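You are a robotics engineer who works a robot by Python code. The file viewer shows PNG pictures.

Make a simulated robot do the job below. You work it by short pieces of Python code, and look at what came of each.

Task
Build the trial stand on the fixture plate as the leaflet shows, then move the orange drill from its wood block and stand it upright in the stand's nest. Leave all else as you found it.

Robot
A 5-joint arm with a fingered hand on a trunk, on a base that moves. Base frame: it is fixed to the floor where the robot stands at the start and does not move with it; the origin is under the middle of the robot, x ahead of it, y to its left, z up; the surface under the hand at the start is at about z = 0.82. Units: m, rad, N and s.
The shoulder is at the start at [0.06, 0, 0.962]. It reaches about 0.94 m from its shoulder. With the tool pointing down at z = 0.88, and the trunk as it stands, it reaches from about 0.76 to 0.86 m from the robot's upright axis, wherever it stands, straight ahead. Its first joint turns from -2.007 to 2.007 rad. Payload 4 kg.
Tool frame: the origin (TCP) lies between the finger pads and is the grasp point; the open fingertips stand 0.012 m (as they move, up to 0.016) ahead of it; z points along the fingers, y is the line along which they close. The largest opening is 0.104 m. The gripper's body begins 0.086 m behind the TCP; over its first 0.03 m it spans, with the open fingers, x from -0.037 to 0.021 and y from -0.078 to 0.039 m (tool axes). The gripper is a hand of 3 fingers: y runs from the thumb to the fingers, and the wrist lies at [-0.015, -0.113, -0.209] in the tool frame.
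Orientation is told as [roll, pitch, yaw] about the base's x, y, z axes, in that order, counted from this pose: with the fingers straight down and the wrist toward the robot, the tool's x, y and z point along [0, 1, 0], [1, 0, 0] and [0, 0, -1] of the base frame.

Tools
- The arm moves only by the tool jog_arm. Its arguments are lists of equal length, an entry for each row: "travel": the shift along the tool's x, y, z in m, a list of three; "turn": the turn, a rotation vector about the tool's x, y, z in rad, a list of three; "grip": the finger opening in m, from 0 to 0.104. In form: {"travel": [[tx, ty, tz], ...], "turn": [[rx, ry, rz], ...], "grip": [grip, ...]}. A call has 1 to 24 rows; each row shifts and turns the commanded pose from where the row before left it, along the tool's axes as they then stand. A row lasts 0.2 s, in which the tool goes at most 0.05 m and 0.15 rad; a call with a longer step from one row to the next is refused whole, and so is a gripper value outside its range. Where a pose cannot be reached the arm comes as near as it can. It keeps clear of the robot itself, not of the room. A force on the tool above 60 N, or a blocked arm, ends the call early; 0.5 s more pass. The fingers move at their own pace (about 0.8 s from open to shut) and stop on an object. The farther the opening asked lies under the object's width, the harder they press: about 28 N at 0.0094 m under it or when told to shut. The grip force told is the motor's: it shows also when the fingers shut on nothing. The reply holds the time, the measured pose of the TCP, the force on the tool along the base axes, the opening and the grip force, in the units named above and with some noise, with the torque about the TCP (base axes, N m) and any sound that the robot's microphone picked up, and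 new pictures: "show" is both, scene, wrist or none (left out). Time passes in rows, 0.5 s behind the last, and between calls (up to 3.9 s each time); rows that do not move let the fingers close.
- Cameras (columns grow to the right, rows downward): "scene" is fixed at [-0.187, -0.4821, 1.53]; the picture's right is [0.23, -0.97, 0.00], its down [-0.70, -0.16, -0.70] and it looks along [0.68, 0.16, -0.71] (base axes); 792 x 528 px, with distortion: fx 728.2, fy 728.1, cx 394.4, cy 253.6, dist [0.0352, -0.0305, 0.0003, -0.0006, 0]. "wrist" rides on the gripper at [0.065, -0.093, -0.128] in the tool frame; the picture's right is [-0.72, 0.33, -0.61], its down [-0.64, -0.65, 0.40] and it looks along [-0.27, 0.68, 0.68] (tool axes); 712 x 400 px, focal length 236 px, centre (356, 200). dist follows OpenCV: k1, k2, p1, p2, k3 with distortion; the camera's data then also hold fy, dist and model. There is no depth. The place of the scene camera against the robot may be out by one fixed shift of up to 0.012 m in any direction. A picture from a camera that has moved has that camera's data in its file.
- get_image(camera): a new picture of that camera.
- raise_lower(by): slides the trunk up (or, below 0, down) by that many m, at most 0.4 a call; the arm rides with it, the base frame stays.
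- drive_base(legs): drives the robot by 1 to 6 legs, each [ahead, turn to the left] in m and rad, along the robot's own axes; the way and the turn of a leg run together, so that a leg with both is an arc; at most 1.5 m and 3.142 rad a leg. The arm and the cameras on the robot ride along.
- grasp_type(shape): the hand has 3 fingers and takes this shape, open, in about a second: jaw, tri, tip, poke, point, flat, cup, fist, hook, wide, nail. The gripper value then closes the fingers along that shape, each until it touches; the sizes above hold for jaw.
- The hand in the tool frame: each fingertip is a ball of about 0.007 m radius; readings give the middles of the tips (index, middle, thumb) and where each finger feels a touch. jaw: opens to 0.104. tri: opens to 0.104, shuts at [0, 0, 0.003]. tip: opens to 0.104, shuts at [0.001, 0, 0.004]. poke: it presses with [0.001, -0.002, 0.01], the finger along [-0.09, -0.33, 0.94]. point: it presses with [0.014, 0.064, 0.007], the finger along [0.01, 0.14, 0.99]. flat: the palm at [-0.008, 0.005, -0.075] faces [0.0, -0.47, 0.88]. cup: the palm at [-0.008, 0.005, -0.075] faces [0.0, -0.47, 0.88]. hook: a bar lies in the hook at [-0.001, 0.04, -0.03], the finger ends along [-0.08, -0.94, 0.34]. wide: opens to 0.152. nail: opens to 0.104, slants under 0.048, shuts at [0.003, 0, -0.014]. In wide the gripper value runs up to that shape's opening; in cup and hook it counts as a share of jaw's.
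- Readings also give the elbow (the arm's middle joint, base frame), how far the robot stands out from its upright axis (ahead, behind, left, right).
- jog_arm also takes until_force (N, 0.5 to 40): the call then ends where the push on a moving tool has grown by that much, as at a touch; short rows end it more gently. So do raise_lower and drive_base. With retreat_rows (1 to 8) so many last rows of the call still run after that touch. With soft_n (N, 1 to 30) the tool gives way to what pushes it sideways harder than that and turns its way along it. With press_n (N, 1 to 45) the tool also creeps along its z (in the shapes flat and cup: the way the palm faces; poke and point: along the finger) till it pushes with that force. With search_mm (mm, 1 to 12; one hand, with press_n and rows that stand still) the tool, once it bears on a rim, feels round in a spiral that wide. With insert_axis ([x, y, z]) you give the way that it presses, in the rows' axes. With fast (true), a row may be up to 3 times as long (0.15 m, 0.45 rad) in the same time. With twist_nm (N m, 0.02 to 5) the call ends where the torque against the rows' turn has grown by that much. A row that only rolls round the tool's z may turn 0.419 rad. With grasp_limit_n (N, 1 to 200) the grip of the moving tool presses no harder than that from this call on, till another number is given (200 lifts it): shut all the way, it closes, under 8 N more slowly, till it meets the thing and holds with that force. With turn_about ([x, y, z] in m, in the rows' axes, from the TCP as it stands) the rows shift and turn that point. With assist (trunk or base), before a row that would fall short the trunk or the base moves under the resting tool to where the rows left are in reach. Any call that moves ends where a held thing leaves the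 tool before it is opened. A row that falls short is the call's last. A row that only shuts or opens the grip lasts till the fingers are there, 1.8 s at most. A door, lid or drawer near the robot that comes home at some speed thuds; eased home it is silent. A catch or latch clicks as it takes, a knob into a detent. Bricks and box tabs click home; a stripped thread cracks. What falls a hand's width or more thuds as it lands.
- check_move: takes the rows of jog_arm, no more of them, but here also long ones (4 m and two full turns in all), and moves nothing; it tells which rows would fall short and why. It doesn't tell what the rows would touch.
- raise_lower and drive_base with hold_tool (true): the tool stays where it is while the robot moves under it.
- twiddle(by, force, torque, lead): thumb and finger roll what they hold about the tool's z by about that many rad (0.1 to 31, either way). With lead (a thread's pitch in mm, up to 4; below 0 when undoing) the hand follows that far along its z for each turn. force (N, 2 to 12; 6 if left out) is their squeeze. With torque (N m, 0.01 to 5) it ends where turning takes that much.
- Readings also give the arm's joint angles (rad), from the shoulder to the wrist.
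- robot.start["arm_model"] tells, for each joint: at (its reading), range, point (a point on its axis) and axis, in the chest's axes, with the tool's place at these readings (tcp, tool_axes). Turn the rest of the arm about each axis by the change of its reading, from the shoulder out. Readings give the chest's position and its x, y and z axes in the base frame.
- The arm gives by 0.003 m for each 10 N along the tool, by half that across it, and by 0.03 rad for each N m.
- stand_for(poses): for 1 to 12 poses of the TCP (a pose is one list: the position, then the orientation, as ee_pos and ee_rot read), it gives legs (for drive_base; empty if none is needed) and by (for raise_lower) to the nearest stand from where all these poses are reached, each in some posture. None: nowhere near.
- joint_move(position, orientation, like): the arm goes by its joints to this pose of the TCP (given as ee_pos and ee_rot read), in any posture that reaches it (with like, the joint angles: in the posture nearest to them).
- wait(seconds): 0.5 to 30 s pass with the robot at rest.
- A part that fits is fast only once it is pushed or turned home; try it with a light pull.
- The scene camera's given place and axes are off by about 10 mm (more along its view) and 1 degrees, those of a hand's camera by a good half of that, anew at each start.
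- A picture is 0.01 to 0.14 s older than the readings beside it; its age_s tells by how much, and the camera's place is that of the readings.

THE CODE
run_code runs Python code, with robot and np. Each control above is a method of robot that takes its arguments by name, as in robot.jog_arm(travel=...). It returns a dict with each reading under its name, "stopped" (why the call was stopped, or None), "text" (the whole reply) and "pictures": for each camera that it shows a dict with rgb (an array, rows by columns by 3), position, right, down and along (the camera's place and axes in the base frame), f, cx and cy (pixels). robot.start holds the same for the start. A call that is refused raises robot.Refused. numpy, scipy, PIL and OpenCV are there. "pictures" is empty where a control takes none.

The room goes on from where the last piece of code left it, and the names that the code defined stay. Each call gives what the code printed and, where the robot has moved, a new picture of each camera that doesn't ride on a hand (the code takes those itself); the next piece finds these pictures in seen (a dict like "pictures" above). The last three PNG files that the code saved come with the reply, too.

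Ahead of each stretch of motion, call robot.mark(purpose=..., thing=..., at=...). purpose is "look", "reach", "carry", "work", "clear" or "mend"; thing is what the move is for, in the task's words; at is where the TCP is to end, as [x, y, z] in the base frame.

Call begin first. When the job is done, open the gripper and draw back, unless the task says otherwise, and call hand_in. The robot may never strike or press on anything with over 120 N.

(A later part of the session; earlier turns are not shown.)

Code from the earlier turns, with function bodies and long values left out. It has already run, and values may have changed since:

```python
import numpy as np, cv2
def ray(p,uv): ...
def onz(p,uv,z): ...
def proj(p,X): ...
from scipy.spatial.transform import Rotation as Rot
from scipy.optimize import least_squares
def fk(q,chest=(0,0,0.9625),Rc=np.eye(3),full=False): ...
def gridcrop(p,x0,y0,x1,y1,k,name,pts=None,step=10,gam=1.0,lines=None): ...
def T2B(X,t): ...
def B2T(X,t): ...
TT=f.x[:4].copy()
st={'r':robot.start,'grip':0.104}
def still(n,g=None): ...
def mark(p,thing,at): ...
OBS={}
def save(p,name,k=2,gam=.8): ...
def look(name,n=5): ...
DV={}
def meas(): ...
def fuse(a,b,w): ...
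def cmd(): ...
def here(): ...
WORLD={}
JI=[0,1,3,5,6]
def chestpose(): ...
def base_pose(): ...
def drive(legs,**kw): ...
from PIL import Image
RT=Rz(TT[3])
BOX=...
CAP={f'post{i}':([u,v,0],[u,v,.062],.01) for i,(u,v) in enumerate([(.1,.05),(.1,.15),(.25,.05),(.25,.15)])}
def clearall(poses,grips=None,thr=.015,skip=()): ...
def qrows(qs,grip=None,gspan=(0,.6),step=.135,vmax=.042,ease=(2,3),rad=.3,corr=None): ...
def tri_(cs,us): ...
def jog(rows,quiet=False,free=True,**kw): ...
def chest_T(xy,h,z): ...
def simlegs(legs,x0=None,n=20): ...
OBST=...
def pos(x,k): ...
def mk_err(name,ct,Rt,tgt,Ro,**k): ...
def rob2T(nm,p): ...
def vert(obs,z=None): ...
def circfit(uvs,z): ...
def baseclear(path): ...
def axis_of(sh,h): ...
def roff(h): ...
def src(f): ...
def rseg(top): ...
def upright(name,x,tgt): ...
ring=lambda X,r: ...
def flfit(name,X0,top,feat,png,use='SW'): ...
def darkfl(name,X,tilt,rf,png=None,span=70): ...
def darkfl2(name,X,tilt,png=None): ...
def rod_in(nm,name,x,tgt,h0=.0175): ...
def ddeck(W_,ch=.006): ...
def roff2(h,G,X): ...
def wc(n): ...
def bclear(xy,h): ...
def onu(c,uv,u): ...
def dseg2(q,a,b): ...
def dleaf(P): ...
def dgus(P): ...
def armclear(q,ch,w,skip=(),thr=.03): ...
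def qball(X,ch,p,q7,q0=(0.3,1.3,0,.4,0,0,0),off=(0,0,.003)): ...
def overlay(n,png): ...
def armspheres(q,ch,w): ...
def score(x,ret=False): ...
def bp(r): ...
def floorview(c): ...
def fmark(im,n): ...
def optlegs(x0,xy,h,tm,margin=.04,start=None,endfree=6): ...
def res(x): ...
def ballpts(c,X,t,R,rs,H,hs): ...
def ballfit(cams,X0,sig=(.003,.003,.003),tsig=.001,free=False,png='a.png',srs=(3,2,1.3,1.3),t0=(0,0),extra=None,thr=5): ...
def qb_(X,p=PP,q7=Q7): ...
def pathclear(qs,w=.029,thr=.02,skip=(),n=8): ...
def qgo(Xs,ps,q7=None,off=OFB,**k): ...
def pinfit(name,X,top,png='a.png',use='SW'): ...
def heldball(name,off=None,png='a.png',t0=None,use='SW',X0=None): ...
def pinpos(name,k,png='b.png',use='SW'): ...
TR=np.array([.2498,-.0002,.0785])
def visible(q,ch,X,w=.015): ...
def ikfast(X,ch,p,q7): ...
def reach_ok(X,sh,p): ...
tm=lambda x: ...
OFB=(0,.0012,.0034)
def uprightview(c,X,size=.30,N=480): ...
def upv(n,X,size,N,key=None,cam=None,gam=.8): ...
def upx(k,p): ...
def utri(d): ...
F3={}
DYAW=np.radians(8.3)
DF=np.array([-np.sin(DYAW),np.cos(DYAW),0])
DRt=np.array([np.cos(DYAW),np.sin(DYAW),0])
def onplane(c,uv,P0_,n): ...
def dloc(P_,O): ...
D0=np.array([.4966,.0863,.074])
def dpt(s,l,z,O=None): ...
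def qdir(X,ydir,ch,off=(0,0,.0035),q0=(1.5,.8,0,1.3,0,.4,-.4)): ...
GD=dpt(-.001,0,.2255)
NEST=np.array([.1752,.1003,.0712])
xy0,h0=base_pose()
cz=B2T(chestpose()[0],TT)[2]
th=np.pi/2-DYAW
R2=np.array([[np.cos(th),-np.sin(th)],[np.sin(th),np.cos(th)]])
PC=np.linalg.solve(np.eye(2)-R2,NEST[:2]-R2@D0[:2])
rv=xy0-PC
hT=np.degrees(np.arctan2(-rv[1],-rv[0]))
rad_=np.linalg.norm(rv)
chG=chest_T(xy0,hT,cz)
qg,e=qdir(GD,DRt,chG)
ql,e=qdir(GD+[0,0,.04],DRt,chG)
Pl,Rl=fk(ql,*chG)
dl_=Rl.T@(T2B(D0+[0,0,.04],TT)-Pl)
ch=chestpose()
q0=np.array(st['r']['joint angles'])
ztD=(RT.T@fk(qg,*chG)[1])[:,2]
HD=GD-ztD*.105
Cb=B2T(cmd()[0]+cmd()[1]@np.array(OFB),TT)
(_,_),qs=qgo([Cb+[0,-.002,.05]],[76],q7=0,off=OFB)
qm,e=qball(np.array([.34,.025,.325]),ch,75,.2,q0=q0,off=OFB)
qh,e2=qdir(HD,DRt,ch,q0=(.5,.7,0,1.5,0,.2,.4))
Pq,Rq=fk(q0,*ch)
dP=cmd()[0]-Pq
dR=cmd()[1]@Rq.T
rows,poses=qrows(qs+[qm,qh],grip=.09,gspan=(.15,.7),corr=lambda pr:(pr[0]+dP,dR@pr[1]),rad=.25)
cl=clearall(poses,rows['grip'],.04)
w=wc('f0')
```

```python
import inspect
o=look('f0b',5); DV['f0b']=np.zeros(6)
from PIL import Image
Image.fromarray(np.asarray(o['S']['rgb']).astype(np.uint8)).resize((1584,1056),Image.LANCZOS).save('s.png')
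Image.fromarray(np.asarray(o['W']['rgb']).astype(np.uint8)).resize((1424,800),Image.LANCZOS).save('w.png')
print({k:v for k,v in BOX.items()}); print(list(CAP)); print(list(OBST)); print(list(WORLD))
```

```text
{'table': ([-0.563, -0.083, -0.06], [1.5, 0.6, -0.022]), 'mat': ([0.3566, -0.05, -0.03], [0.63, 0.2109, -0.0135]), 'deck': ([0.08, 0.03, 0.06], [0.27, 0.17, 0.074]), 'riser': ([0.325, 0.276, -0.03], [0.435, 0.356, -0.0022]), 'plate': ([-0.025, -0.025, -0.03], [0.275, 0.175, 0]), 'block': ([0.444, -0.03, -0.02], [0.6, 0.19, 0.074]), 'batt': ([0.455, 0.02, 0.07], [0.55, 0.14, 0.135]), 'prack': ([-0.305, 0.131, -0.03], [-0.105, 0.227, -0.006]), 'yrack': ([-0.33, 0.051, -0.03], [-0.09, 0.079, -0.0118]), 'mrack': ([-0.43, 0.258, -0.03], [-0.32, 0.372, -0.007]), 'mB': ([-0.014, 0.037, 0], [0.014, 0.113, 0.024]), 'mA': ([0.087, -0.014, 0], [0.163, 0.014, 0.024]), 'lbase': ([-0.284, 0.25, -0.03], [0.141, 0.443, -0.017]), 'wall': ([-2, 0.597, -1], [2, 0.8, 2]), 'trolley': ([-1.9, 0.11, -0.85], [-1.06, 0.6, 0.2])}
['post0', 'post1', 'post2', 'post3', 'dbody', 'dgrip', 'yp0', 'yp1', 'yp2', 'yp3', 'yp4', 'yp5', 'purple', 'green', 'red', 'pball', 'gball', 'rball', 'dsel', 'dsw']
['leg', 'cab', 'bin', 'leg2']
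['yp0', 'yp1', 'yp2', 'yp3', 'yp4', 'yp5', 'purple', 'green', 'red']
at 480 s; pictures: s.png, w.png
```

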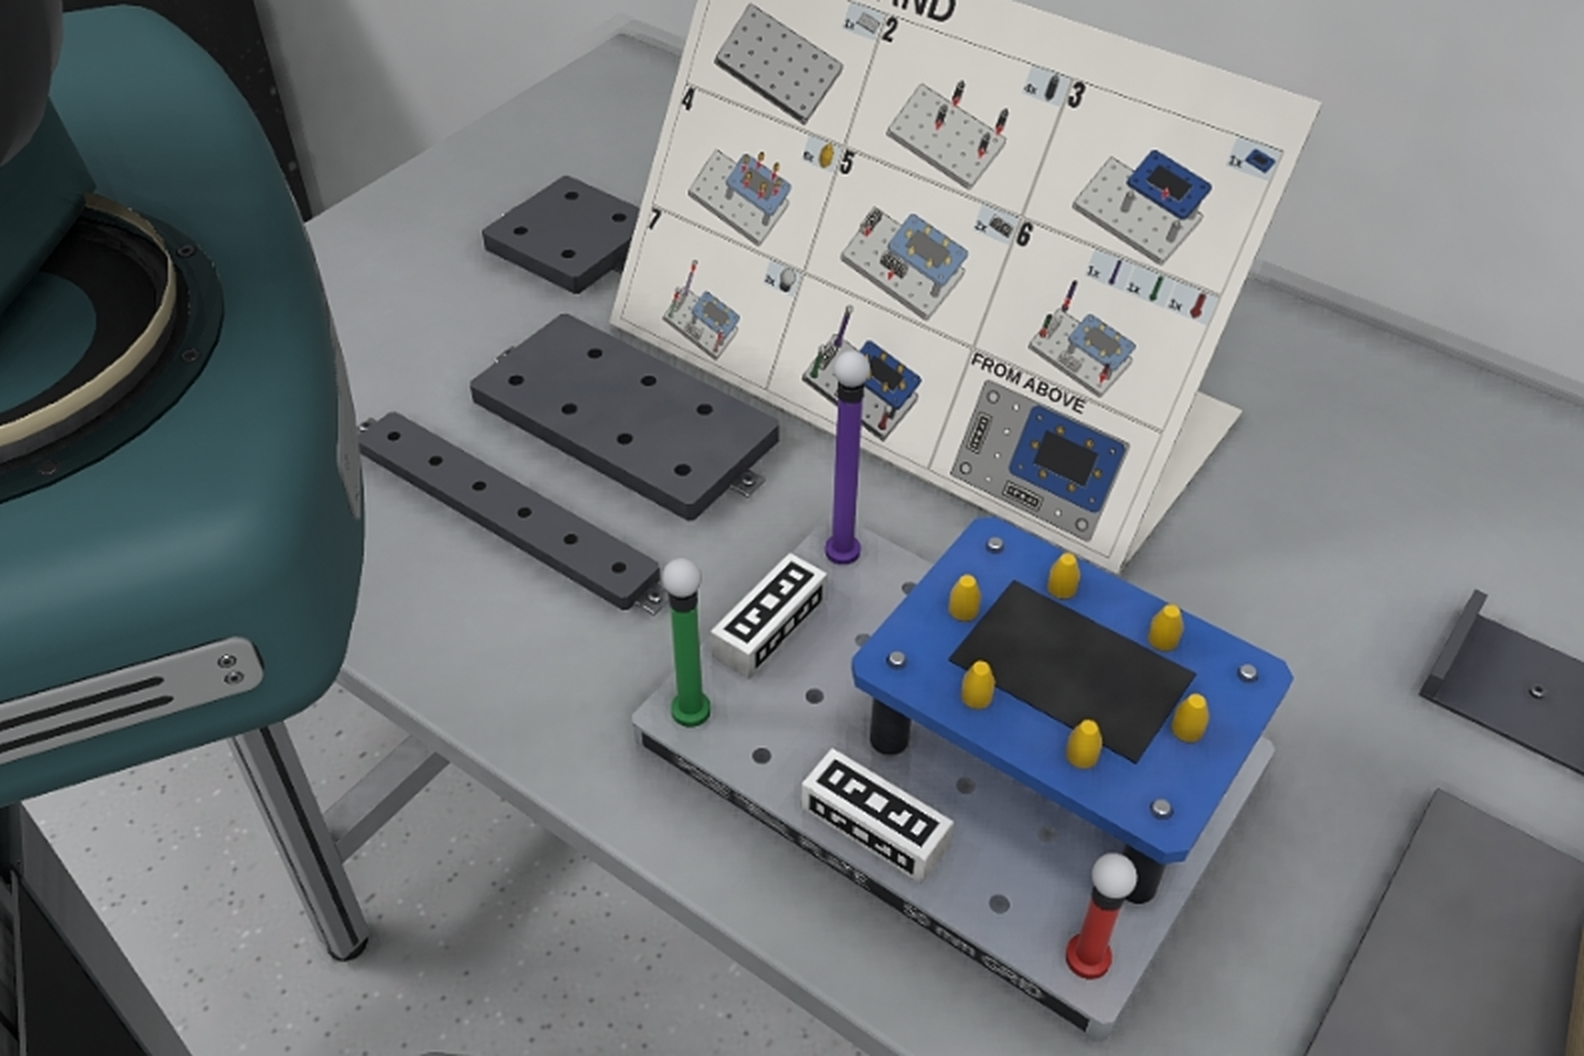

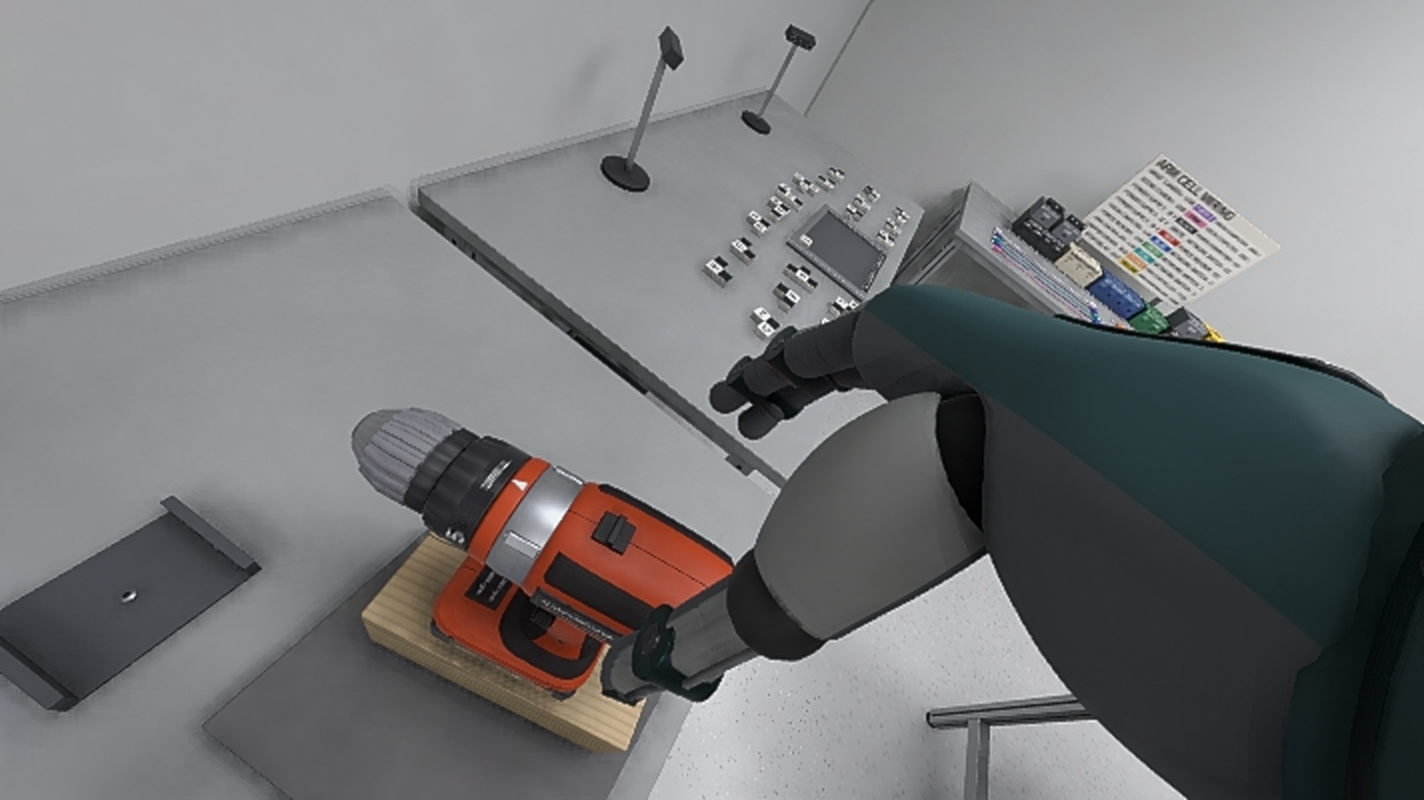

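```python
xy,h=base_pose();t=np.radians(hT-h);print(xy,h,t)
path=simlegs([[0,t],[-.642,1.426]]);print(baseclear(path[:20]),baseclear(path[20:]),path[-1])
print({k:(np.round(v.min(0),3),np.round(v.max(0),3)) for k,v in OBST.items()})
ch=chest_T(xy,hT,B2T(chestpose()[0],TT)[2]);q,e=qdir(GD,DRt,ch);print(q,e)
P,R=fk(q,*ch);print(B2T(P,TT),RT.T@R)
print(here(),RT.T@cmd()[1])
c=wc('f0b')
pts=np.array([(284.5,254.5),(314,270.5),(353,293),(307.5,264.5)])
for z in(.266,.27,.274):
    X=onz(c,pts,z);print(z,[(round((x-D0)@DF*1000,1),round((x-D0)@DRt*1000,1)) for x in X])
gridcrop(c,160,180,400,400,5,'a.png',step=20,gam=.75);
```

```text
[-0.0759 -0.2917] -31.480353944544124 1.0077784430605021
{'leg': 0.155, 'cab': 0.804, 'bin': 0.599, 'leg2': 0.524} {'leg': 0.236, 'cab': 0.881, 'bin': 0.682, 'leg2': 0.275} (array([ 0.4669, -0.5208]), np.float64(107.96487911274313))
{'leg': (array([-0.541, -0.034]), array([-0.5,  0.3])), 'cab': (array([-1.5 ,  0.11]), array([-1.14,  0.3 ])), 'bin': (array([-1.032,  0.252]), array([-0.777,  0.508])), 'leg2': (array([ 0.75 , -0.034]), array([ 0.87 , -0.034]))}
[1.5759 0.9453 0.     1.5042 0.     0.0084 0.3897] 1.7639943148026788e-06
[0.4969 0.0845 0.2289] [[-0.1401  0.9895 -0.0346]
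 [ 0.9606  0.1444  0.2375]
 [ 0.24   -0.     -0.9708]]
[0.5004 0.0592 0.3304] [[-0.1394  0.9895 -0.0375]
 [ 0.9594  0.1444  0.2422]
 [ 0.245  -0.0022 -0.9695]]
0.266 [(np.float64(12.4), np.float64(3.4)), (np.float64(-17.2), np.float64(4.4)), (np.float64(-58.3), np.float64(4.7)), (np.float64(-9.5), np.float64(6.2))]
0.27 [(np.float64(12.3), np.float64(1.6)), (np.float64(-16.7), np.float64(2.6)), (np.float64(-57.0), np.float64(2.9)), (np.float64(-9.2), np.float64(4.3))]
0.274 [(np.float64(12.1), np.float64(-0.3)), (np.float64(-16.3), np.float64(0.7)), (np.float64(-55.8), np.float64(1.0)), (np.float64(-8.9), np.float64(2.4))]
at 480 s; pictures: a.png
```

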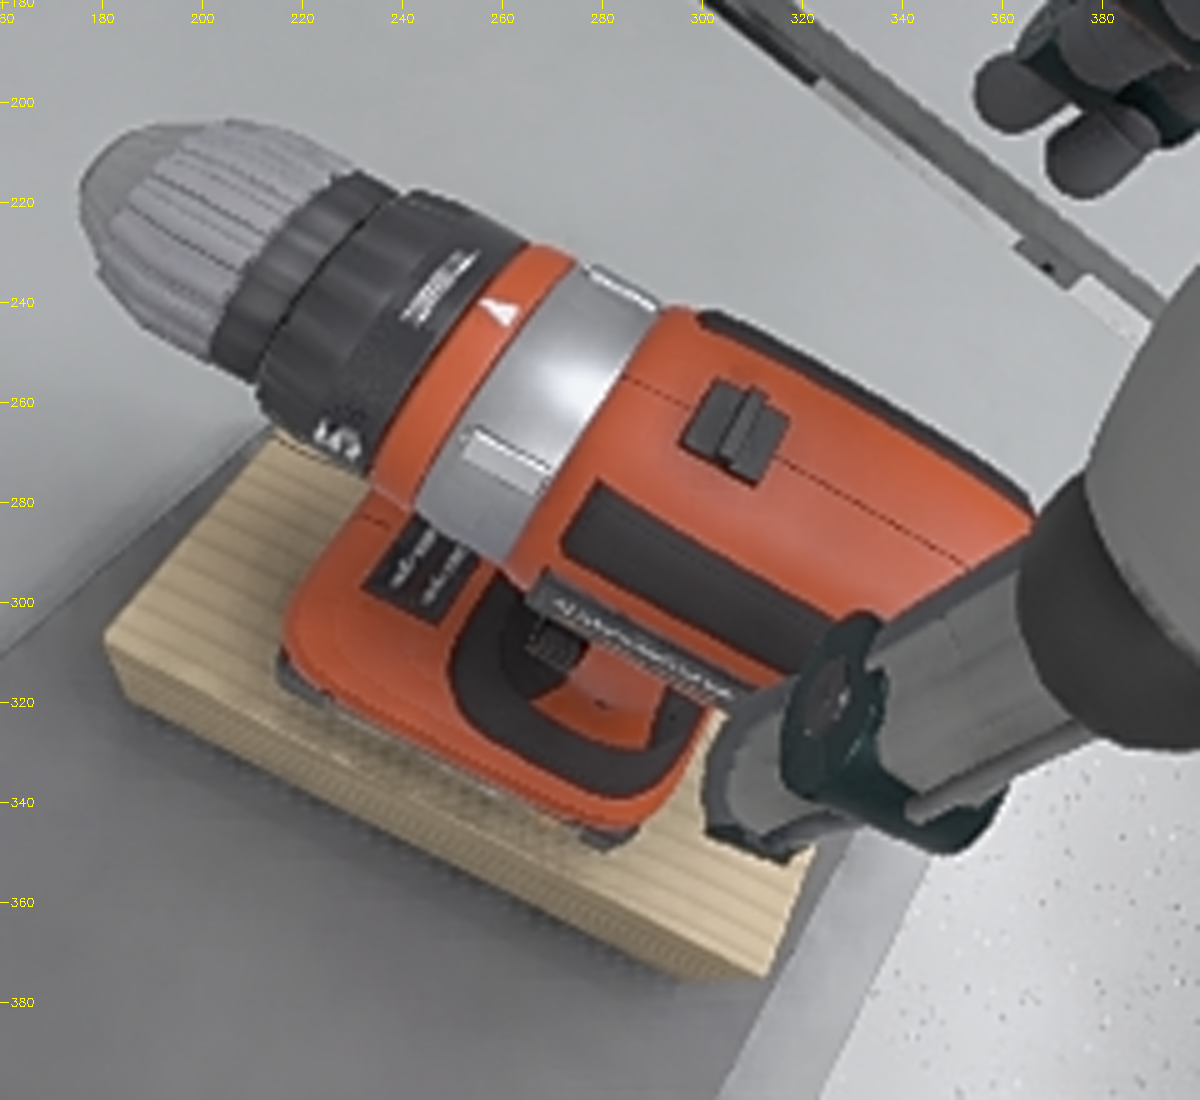

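```python
mark('reach','orange drill',GD)
r=drive([[0,float(t)]],hold_tool=True)
print(r['text'])
look('f1',5);DV['f1']=np.zeros(6)
c=wc('f1');print(here(),RT.T@cmd()[1])
gridcrop(c,160,180,400,400,5,'a.png',step=20,gam=.75);
```

```text
t 482.7 stop None T [0.5005 0.0602 0.3291] tilt [0.237 0.002] F [0.1, 0.3, -0.2] w 0.09 0.0
    cut short: leg 1
base (array([-0.0756, -0.2919]), np.float64(-18.462333749511437)) shoulder [-0.0566 -0.235   0.5091]
time_s: 482.7
ee_pos: [0.1413, -0.7908, 1.1729]
ee_rot: [0.237, 0.002, -1.826]
wrist_force: [0.1, 0.3, -0.2]
ft_torque: [0.0, -0.01, -0.01]
gripper_width: 0.09
grip_force: 0.0
shape: tri
fingertips: [[0.0092, 0.0522, 0.0041], [-0.008, 0.051, 0.0041], [-0.0009, -0.0535, 0.0028]]
joint angles: [0.805, 0.635, 0.0, 1.747, 0.0, 0.08, 0.384]
elbow: [0.0946, -0.3915, 1.6018]
trunk travel left (down, up): [-0.866, 0.124]
robot x, y, heading: [0.0402, -0.1223, -0.716]
stands out: [0.559, 0.286, 0.326, 0.513]
chest position: [0.038, -0.1232, 1.3525]
chest axes: [[0.7533, -0.6577, -0.0001], [0.6577, 0.7533, 0.0001], [0.0001, -0.0001, 1.0]]
cut short: leg 1
[0.5005 0.0602 0.3291] [[-0.135   0.9902 -0.0352]
 [ 0.9625  0.1395  0.2325]
 [ 0.2351 -0.0025 -0.972 ]]
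at 483 s; pictures: scene, a.png
```

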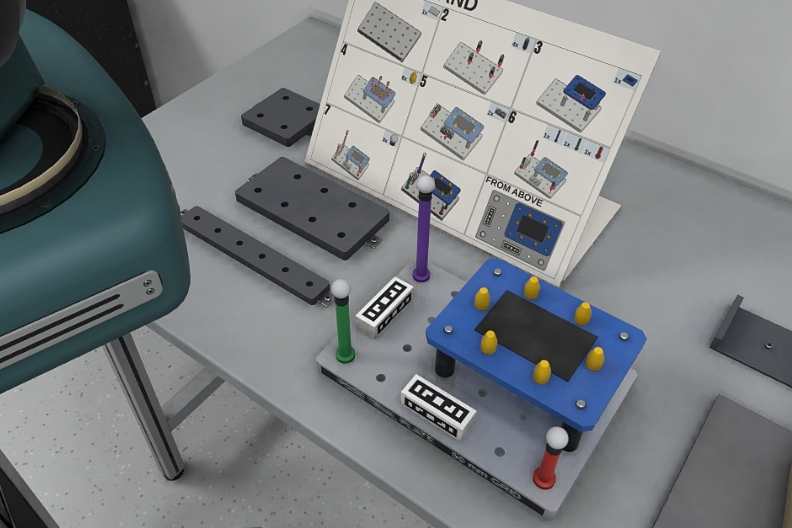

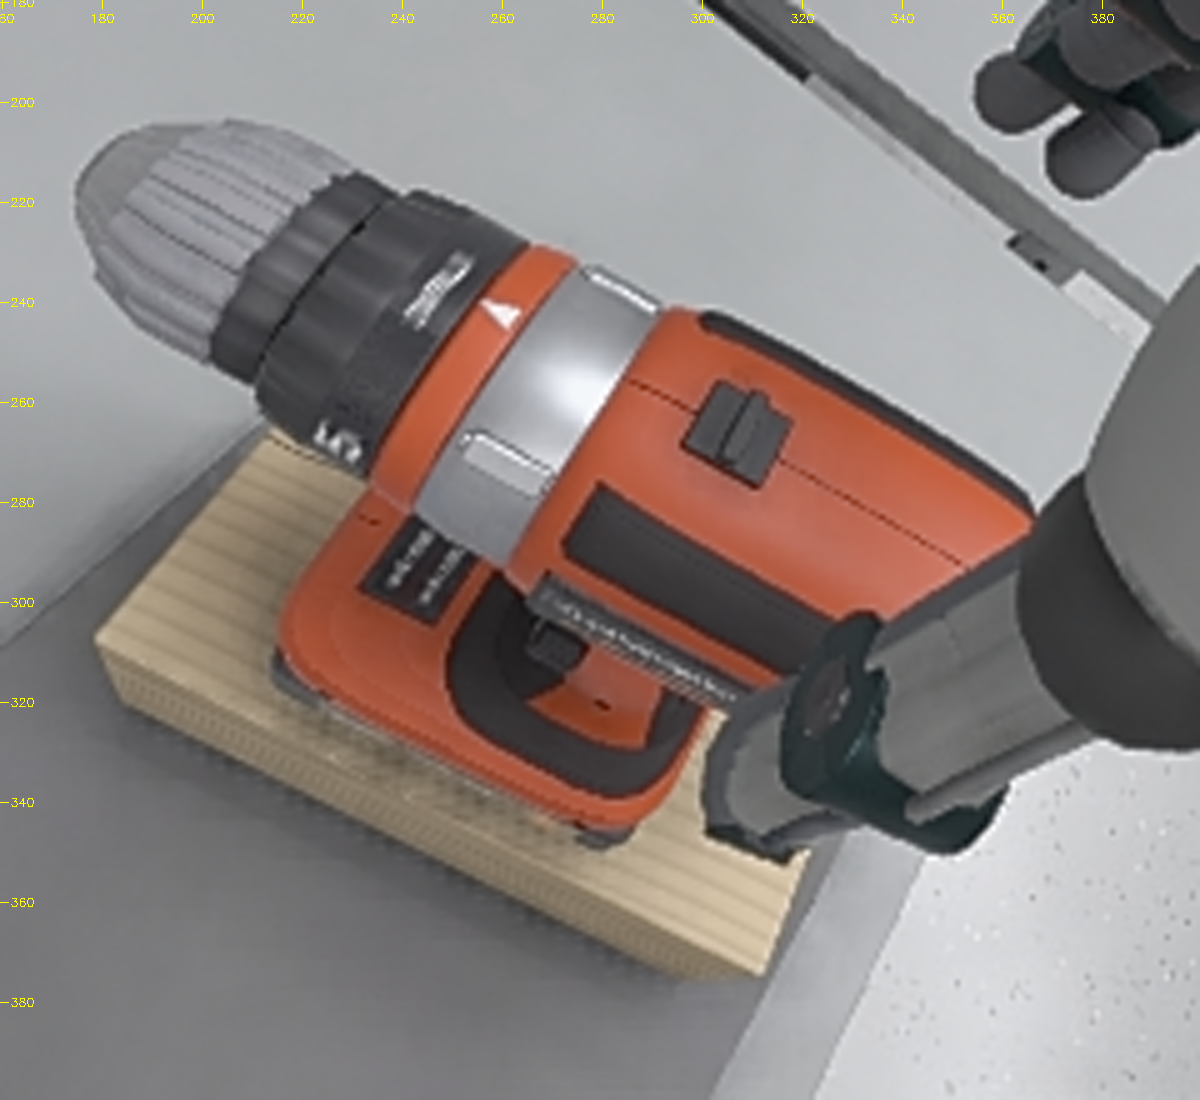

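```python
xy,h=base_pose();z0=B2T(chestpose()[0],TT)[2]
P,R=cmd();Wr=B2T(P+R@np.array([-.015,-.113,-.209]),TT)[:2]
def sh(xy,h): return xy+.06*np.array([-np.sin(np.radians(h)),np.cos(np.radians(h))])
def az(xy,h): d=Wr-sh(xy,h);return np.arctan2(d[1],d[0])
def htan(xy): d=PC-xy;return np.degrees(np.arctan2(d[1],d[0]))
for a in(0,-.015,-.02,-.025,-.03):
    t=.78
    for it in range(5):
        e,hh=simlegs([[a,t]])[-1];t+=np.radians(htan(e)-hh)
    pth=simlegs([[a,t]]);dv=np.array([az(*p)-az(xy,h) for p in pth])
    ch=chest_T(e,hh,z0);q,er=qdir(GD,DRt,ch)
    print(a,round(t,3),e,round(hh,1),dv.min().round(4),dv.max().round(4),q.round(3),(RT.T@fk(q,*ch)[1])[:,2])
```

```text
0 0.781 [-0.0756 -0.2919] 26.3 -0.0308 -0.0032 [1.576 0.945 0.    1.504 0.    0.008 0.39 ] [-0.0347  0.2378 -0.9707]
-0.015 0.811 [-0.0744 -0.3065] 28.0 -0.0127 -0.0022 [1.587 0.961 0.    1.474 0.    0.017 0.415] [-0.0369  0.2534 -0.9667]
-0.02 0.821 [-0.0739 -0.3113] 28.6 -0.0088 0.0028 [1.591 0.966 0.    1.464 0.    0.02  0.423] [-0.0377  0.2586 -0.9653]
-0.025 0.831 [-0.0734 -0.3161] 29.1 -0.0058 0.011 [1.594 0.972 0.    1.454 0.    0.023 0.431] [-0.0385  0.2638 -0.9638]
-0.03 0.84 [-0.0728 -0.3209] 29.7 -0.0035 0.0193 [1.598 0.977 0.    1.445 0.    0.026 0.439] [-0.0392  0.269  -0.9624]
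at 483 s; pictures: none, as the robot has not moved
```

```python
def rs_(x):
    legs=[[x[0],.36],[x[1],x[2]]];pth=simlegs(legs);dv=np.array([az(*p)-az(xy,h) for p in pth]);e,hh=pth[-1]
    return np.r_[dv-.002,np.radians(htan(e)-hh)*3]
f=least_squares(rs_,[-.013,-.006,.46]);legs=[[float(f.x[0]),.36],[float(f.x[1]),float(f.x[2])]];print(legs,f.fun.round(4)[::4],baseclear(simlegs(legs)))
r=drive(legs,hold_tool=True)
print(r['text'])
look('f2',5);DV['f2']=np.zeros(6)
c=wc('f2');print(here(),RT.T@cmd()[1]);xy,h=base_pose();print(htan(xy),h)
gridcrop(c,160,180,400,400,5,'a.png',step=20,gam=.75);
```

```text
[[-0.017395414923140784, 0.36], [-0.004314036858424608, 0.4613127800116837]] [-0.0022 -0.0026 -0.0022 -0.001   0.0009  0.0021  0.0002 -0.0008 -0.0008  0.0002  0.    ] {'leg': 0.156, 'cab': 0.806, 'bin': 0.601, 'leg2': 0.531}
t 490.7 stop None T [0.4975 0.0638 0.3297] tilt [0.24  0.003] F [-0.3, 0.7, 0.0] w 0.09 0.1
base (array([-0.0772, -0.3145]), np.float64(28.608233705473832)) shoulder [-0.1059 -0.2618  0.5097]
time_s: 490.7
ee_pos: [0.1461, -0.7896, 1.1734]
ee_rot: [0.24, 0.004, -1.817]
wrist_force: [-0.3, 0.7, 0.0]
ft_torque: [-0.01, 0.01, 0.01]
gripper_width: 0.09
grip_force: 0.1
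shape: tri
fingertips: [[0.0092, 0.0522, 0.0041], [-0.008, 0.051, 0.0041], [-0.0009, -0.0535, 0.0028]]
joint angles: [1.616, 0.764, 0.0, 1.506, 0.0, 0.19, 0.386]
elbow: [0.0952, -0.3696, 1.5736]
trunk travel left (down, up): [-0.866, 0.124]
robot x, y, heading: [0.0205, -0.1155, 0.099]
stands out: [0.286, 0.286, 0.326, 0.752]
chest position: [0.0178, -0.1131, 1.3531]
chest axes: [[0.9946, 0.1036, 0.0001], [-0.1036, 0.9946, 0.0001], [-0.0001, -0.0001, 1.0]]
[0.4975 0.0638 0.3297] [[-0.1435  0.9889 -0.0378]
 [ 0.9607  0.1484  0.2344]
 [ 0.2375 -0.0027 -0.9714]]
28.722345706936043 28.608233705473832
at 491 s; pictures: scene, a.png
```

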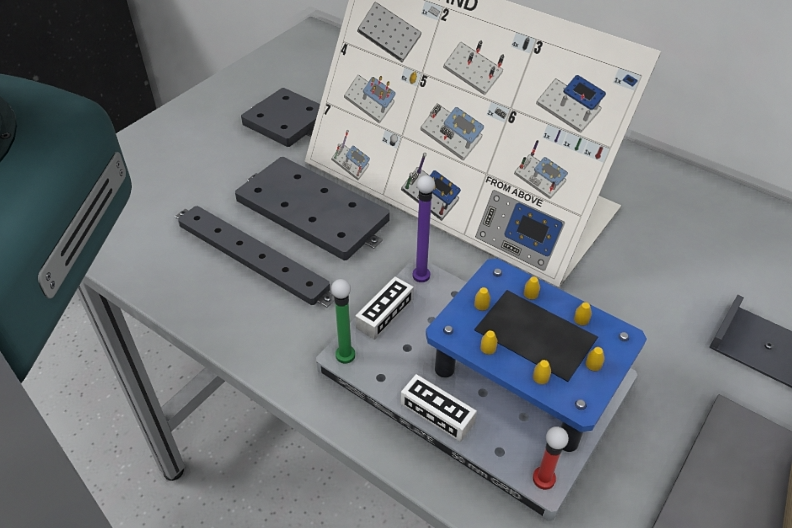

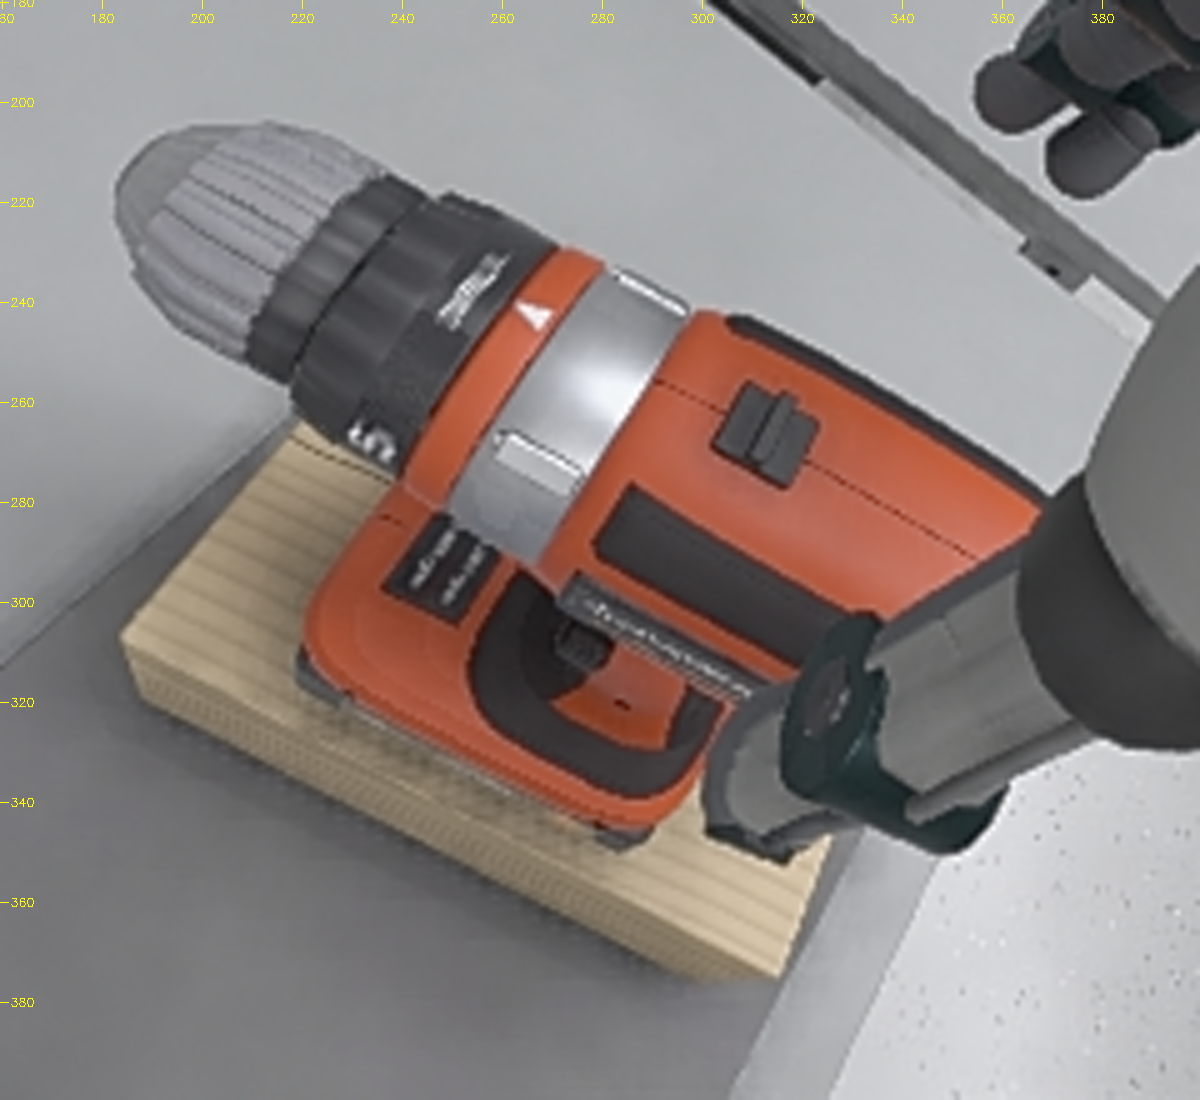

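```python
c=wc('f2')
pts=np.array([(290.7,255.8),(320.5,272),(355,291.4)])
for z in(.266,.27,.274):
    X=onz(c,pts,z);print(z,[(round((x-D0)@DF*1000,1),round((x-D0)@DRt*1000,1)) for x in X])
ch=chestpose();q0=np.array(st['r']['joint angles']);Pq,Rq=fk(q0,*ch);P0_,R0_=cmd();dP=P0_-Pq;dR=R0_@Rq.T
print(dP,Rot.from_matrix(dR).as_rotvec())
G1=dpt(-.001,.002,.2255)
qG,e=qdir(G1,DRt,ch);zt=(RT.T@fk(qG,*ch)[1])[:,2];print(qG,e,zt)
Gm=G1-zt*.052;qM,e=qdir(Gm,DRt,ch)
rows,poses=qrows([qM],grip=.08,vmax=.03,corr=lambda pr:(pr[0]+dP,dR@pr[1]))
print(len(poses),clearall(poses,rows['grip'],thr=.02),pathclear([q0,qM,qG],w=.08,thr=.02))
print(B2T(poses[-1][0],TT))
```

```text
0.266 [(np.float64(11.9), np.float64(2.6)), (np.float64(-18.3), np.float64(3.9)), (np.float64(-54.8), np.float64(4.8))]
0.27 [(np.float64(11.9), np.float64(0.8)), (np.float64(-17.7), np.float64(2.0)), (np.float64(-53.5), np.float64(2.9))]
0.274 [(np.float64(11.8), np.float64(-1.1)), (np.float64(-17.1), np.float64(0.1)), (np.float64(-52.2), np.float64(1.0))]
[ 0.0006 -0.0005  0.0003] [ 0.0012 -0.0006  0.0004]
[1.5905 0.9819 0.     1.4334 0.     0.0353 0.4238] 2.022610348269006e-06 [-0.0378  0.2594 -0.965 ]
4 {} {'t-dbody': (7.5, np.float64(1.71)), 'i-dbody': (12.6, np.float64(2.0)), 'm-dbody': (13.3, np.float64(1.71)), 't-dsw': (13.4, np.float64(2.0)), 'm-dsw': (15.8, np.float64(2.0)), 'p2-dbody': (19.2, np.float64(2.0)), 'i-dsw': (19.8, np.float64(2.0)), 'p1-dsel': (19.9, np.float64(2.0))}
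[0.501  0.072  0.2794]
at 491 s; pictures: none, as the robot has not moved
```

```python
r=jog(rows)
look('f3',5);DV['f3']=np.zeros(6)
c=wc('f3');print(here(),RT.T@cmd()[1])
mp=[dpt(s,l,z) for s,l,z in[(.012,.001,.27),(-.017,.002,.27),(-.054,.003,.27)]]
gridcrop(c,120,130,400,400,4,'a.png',step=20,gam=.75,pts=proj(c,np.array(mp)));
```

```text
t 491.9 stop None T [0.5008 0.0716 0.2791] tilt [0.252 0.001] F [0.3, -0.1, 0.2] w 0.0796 0.0
    meas-plan [-0.3 -0.6 -0.4] [-0.001 -0.002 -0.004]
[0.5009 0.0717 0.2792] [[-0.1385  0.9897 -0.0366]
 [ 0.9588  0.1432  0.2455]
 [ 0.2482 -0.0011 -0.9687]]
at 492 s; pictures: scene, a.png
```

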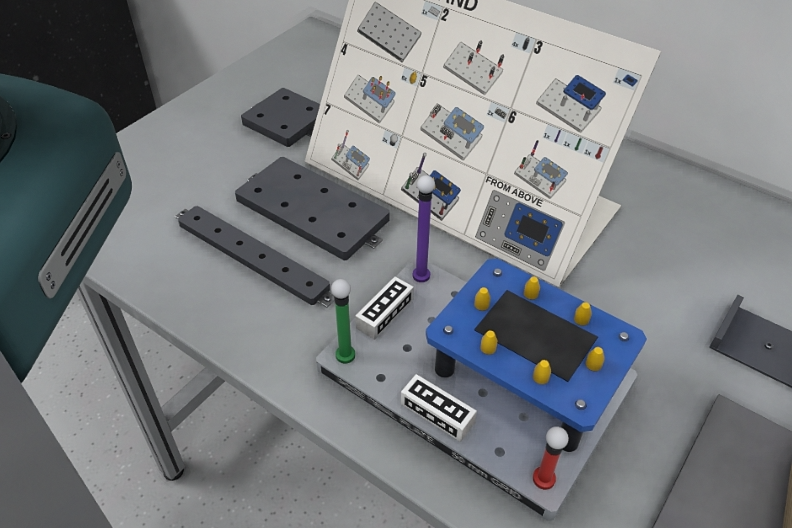

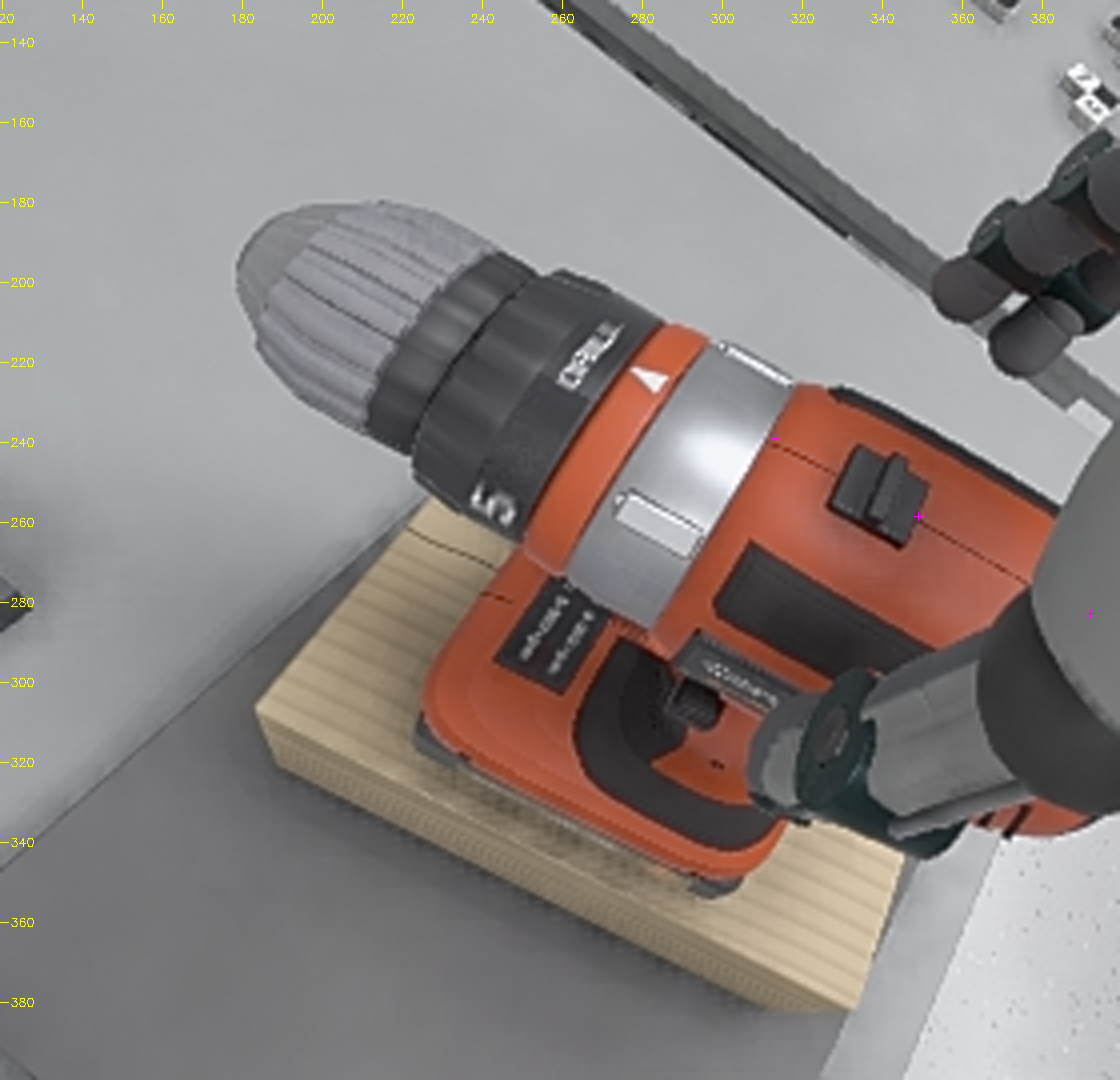

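```python
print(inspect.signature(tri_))
c2,c3=wc('f2'),wc('f3')
# rotation check from far features by template matching
def match(a,b,uv,uv2,r=7,s=6):
    ga=cv2.cvtColor(a['rgb'].astype(np.float32),cv2.COLOR_RGB2GRAY);gb=cv2.cvtColor(b['rgb'].astype(np.float32),cv2.COLOR_RGB2GRAY)
    t=cv2.getRectSubPix(ga,(2*r+1,2*r+1),tuple(map(float,uv)));I=cv2.getRectSubPix(gb,(2*(r+s)+1,2*(r+s)+1),tuple(map(float,uv2)))
    t=cv2.resize(t,None,fx=4,fy=4,interpolation=cv2.INTER_CUBIC);I=cv2.resize(I,None,fx=4,fy=4,interpolation=cv2.INTER_CUBIC)
    m=cv2.matchTemplate(I,t,cv2.TM_CCOEFF_NORMED);_,v,_,l=cv2.minMaxLoc(m);return np.array(uv2)+np.array(l)/4-s,v
pairs=[((290.7,255.8),(312,240)),((320.5,272),(349.2,259)),((235.5,282.5),(239.5,277.7)),((266.6,242.7),(281.8,224.2)),((286,276.3),(307.2,265)),((305,242.6),(328.3,227)),((184,307),(183.3,306.5)),((315.5,375),(333.8,381.7)),((283.8,320.5),(298.6,320.5))]
for a,b in pairs:
    o1,v1=np.array(c2['position']),ray(c2,a)[0] if np.ndim(ray(c2,a))==2 else ray(c2,a);o2,v2=np.array(c3['position']),ray(c3,b)[0] if np.ndim(ray(c3,b))==2 else ray(c3,b)
    M=np.c_[v1,-v2];tt=np.linalg.lstsq(M,o2-o1,rcond=None)[0];X1,X2=o1+v1*tt[0],o2+v2*tt[1];X=(X1+X2)/2
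    print(a,'s,l,z',round((X-D0)@DF*1000,1),round((X-D0)@DRt*1000,1),round(X[2]*1000,1),'gap',round(np.linalg.norm(X1-X2)*1000,1))
```

```text
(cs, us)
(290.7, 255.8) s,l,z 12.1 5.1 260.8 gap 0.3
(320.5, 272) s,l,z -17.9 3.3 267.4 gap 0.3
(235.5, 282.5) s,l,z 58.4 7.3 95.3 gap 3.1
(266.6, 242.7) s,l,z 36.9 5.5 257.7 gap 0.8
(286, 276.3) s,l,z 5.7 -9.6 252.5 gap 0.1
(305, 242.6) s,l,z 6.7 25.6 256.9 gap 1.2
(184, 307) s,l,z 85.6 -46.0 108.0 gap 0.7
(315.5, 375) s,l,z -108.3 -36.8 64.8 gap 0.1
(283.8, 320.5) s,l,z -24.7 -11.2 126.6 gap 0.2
at 492 s; pictures: none, as the robot has not moved
```

```python
a=gridcrop(c2,0,0,712,400,2,None,step=50,gam=.75);b=gridcrop(c3,0,0,712,400,2,None,step=50,gam=.75)
Image.fromarray(np.vstack([a,b])).save('a.png')
# automatic corner tracks between f2 and f3
g2=cv2.cvtColor(c2['rgb'].astype(np.uint8),cv2.COLOR_RGB2GRAY);g3=cv2.cvtColor(c3['rgb'].astype(np.uint8),cv2.COLOR_RGB2GRAY)
p2=cv2.goodFeaturesToTrack(g2,200,.01,6).reshape(-1,2)
out=[]
for p in p2:
    v=ray(c2,p);v=v[0] if v.ndim==2 else v
    best=None
    for d in 1/np.linspace(1/3,1/.13,40):
        X=np.array(c2['position'])+v*d;u=proj(c3,X)
        if not(8<u[0]<704 and 8<u[1]<392): continue
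        uu,sc=match(c2,c3,p,u,r=5,s=2)
        if best is None or sc>best[1]: best=(uu,sc,d)
    if best and best[1]>.9 and np.linalg.norm(best[0]-p)>.4: out.append((p,best[0],best[1],best[2]))
print(len(out))
for o_ in out: print(o_[0],o_[1].round(1),round(o_[2],2),round(o_[3],2))
```

```text
128
[384. 161.] [393.  152.8] 0.96 0.78
[400. 136.] [407.9 127.8] 0.95 0.92
[382. 111.] [388.3 102.5] 0.92 1.41
[393. 148.] [401.5 139.6] 0.95 0.78
[362. 135.] [369.2 126.1] 0.98 1.11
[374. 124.] [381.  115.2] 0.96 0.92
[406. 141.] [414.3 133. ] 0.94 0.92
[264. 241.] [279.2 222.5] 0.95 0.23
[393.  96.] [398.8  87.7] 0.92 1.11
[399. 101.] [405.   92.8] 0.91 1.11
[397. 153.] [405.6 144.8] 0.97 0.92
[597. 118.] [605.8 110.1] 0.98 3.0
[392. 103.] [398.1  94.8] 0.91 1.41
[579. 152.] [587.3 145.6] 0.97 3.0
[379. 156.] [387.7 147.6] 0.95 0.78
[ 69. 297.] [ 54.3 297.2] 0.96 0.54
[403.  91.] [408.7  83.2] 0.93 1.11
[588. 112.] [596.4 104. ] 0.98 3.0
[590. 156.] [598.8 149.4] 0.98 3.0
[576. 121.] [584.1 113.7] 0.95 3.0
[339.  35.] [344.7  19.6] 0.99 0.92
[402. 119.] [409.2 110.6] 0.95 0.92
[539. 117.] [545.9 110. ] 0.94 1.92
[494. 364.] [506.1 364. ] 0.98 1.92
[535. 123.] [541.7 116.6] 0.94 1.92
[542. 145.] [549.3 138.8] 0.95 1.92
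[588. 124.] [596.6 116.5] 0.96 3.0
[463. 357.] [473.1 356.9] 0.98 1.92
[526. 133.] [532.7 126.6] 0.96 1.92
[600. 101.] [609.   92.4] 0.96 3.0
[549. 137.] [556.3 130.6] 0.96 3.0
[535. 110.] [541.9 102.9] 0.97 1.92
[355. 132.] [362. 123.] 0.97 0.78
[578.  84.] [586.   75.3] 0.95 3.0
[588.  88.] [596.4  79.4] 0.95 3.0
[378. 235.] [389.7 229.3] 0.98 0.68
[368. 122.] [374.6 113.2] 0.96 1.11
[322. 196.] [329.9 188.2] 0.94 0.68
[593.  92.] [601.7  83.4] 0.93 3.0
[524. 102.] [530.4  95. ] 0.96 3.0
[528. 110.] [534.8 103.1] 0.96 1.92
[406.  25.] [410.9  14.8] 0.98 1.41
[560. 132.] [567.4 125.3] 0.98 3.0
[394. 122.] [401.2 114. ] 0.98 1.11
[398.  24.] [402.6  13.7] 0.98 1.41
[217. 257.] [221.8 243.9] 0.99 0.3
[523. 121.] [529.7 114.6] 0.9 1.92
[541. 111.] [547.9 103.8] 0.97 1.92
[606. 112.] [615.1 103.5] 0.96 3.0
[567. 137.] [574.7 130.2] 0.97 3.0
[595. 105.] [603.9  96.6] 0.96 3.0
[376. 107.] [382.3  98.3] 0.92 1.11
[297. 242.] [317.5 225.3] 0.92 0.27
[559. 125.] [566.5 118.2] 0.97 3.0
[362. 189.] [380.8 176.7] 0.96 0.42
[576. 114.] [584.  106.3] 0.95 3.0
[623. 126.] [632.8 117.7] 0.97 3.0
[605. 137.] [614.1 129.6] 0.95 3.0
[594. 135.] [602.7 127.6] 0.96 3.0
[615. 109.] [624.5 100.5] 0.97 3.0
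[573. 153.] [581.1 146.7] 0.96 3.0
[238. 128.] [240.1 117.3] 0.97 0.78
[413. 160.] [414.  159.4] 0.96 3.0
[567. 126.] [574.8 119. ] 0.96 3.0
[570.  91.] [577.8  82.7] 0.97 3.0
[277. 274.] [296.2 262.8] 0.97 0.26
[384.  67.] [388.1  59.5] 0.99 1.92
[586. 141.] [594.4 133.9] 0.97 3.0
[399. 165.] [399.8 164.5] 0.96 3.0
[575. 133.] [582.9 126. ] 0.97 3.0
[285. 165.] [292.6 157.7] 0.95 0.68
[259. 232.] [272.9 212.2] 0.96 0.26
[343.  30.] [348.9  14.3] 0.99 0.92
[ 84. 250.] [ 71.9 244.5] 0.98 0.49
[391. 209.] [414.3 197. ] 0.93 0.38
[445. 142.] [450.3 140.6] 0.91 3.0
[594. 147.] [602.8 140.1] 0.96 3.0
[373.  57.] [376.5  49.1] 0.99 1.92
[602. 129.] [610.9 121.3] 0.96 3.0
[482. 363.] [493.8 363.1] 0.97 1.92
[565. 118.] [572.6 110.9] 0.96 3.0
[305. 244.] [327.4 227.8] 0.99 0.22
[246. 219.] [255.1 198.2] 0.98 0.26
[617. 128.] [626.5 119.9] 0.96 3.0
[595. 124.] [603.8 116.3] 0.95 3.0
[618. 135.] [627.7 127. ] 0.97 3.0
[551. 124.] [558.2 117.3] 0.97 3.0
[185. 307.] [184.7 306.8] 0.99 0.34
[314.  78.] [317.9  68.2] 0.98 1.11
[547. 110.] [553.9 102.9] 0.96 3.0
[558. 113.] [565.3 105.7] 0.96 3.0
[208. 251.] [210.3 236.5] 0.97 0.28
[402. 203.] [404.4 203.2] 0.95 3.0
[132. 284.] [126.2 282.3] 0.98 0.54
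[582. 113.] [590.2 105.1] 0.96 3.0
[288. 254.] [308.4 239.6] 0.99 0.24
[414. 320.] [417.6 321.5] 0.92 3.0
[554. 104.] [561.1  96.6] 0.97 3.0
[214. 234.] [217.7 213.9] 0.96 0.26
[608. 105.] [617.4  96.6] 0.97 3.0
[270. 230.] [284.4 211.4] 0.99 0.27
[586. 103.] [594.5  94.8] 0.98 3.0
[286. 277.] [307.5 265.7] 0.99 0.21
[362. 143.] [369.4 134.1] 0.96 0.78
[580.  91.] [588.1  82.7] 0.97 3.0
[370. 234.] [381.8 228.2] 0.97 0.78
[579. 104.] [587.  96.] 0.97 3.0
[252. 237.] [265.  217.4] 0.9 0.21
[282. 264.] [300.8 252.7] 0.99 0.27
[587. 130.] [595.3 122.6] 0.96 3.0
[380.  58.] [383.9  50.3] 0.98 1.92
[562.  97.] [569.6  89.2] 0.97 3.0
[571. 160.] [579.4 153.6] 0.93 3.0
[547. 150.] [554.6 143.8] 0.95 1.92
[323.  95.] [327.8  85.4] 0.99 0.92
[532. 117.] [538.8 110.2] 0.94 1.92
[439. 134.] [447.1 126.2] 0.97 1.41
[407.  19.] [411.9   8.8] 0.97 1.92
[465. 364.] [475.2 364.1] 0.95 1.92
[355. 195.] [363.1 187.4] 0.93 0.78
[272. 278.] [290.5 267.5] 0.93 0.26
[570. 110.] [577.7 102.3] 0.96 3.0
[587. 148.] [595.3 141. ] 0.96 3.0
[554. 144.] [561.8 137.7] 0.96 3.0
[224. 222.] [229.8 200. ] 0.94 0.24
[415. 107.] [421.5  99.2] 0.98 1.41
[458. 125.] [466.1 115.8] 0.91 1.11
[559. 119.] [566.2 111.8] 0.96 3.0
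at 492 s; pictures: a.png
```

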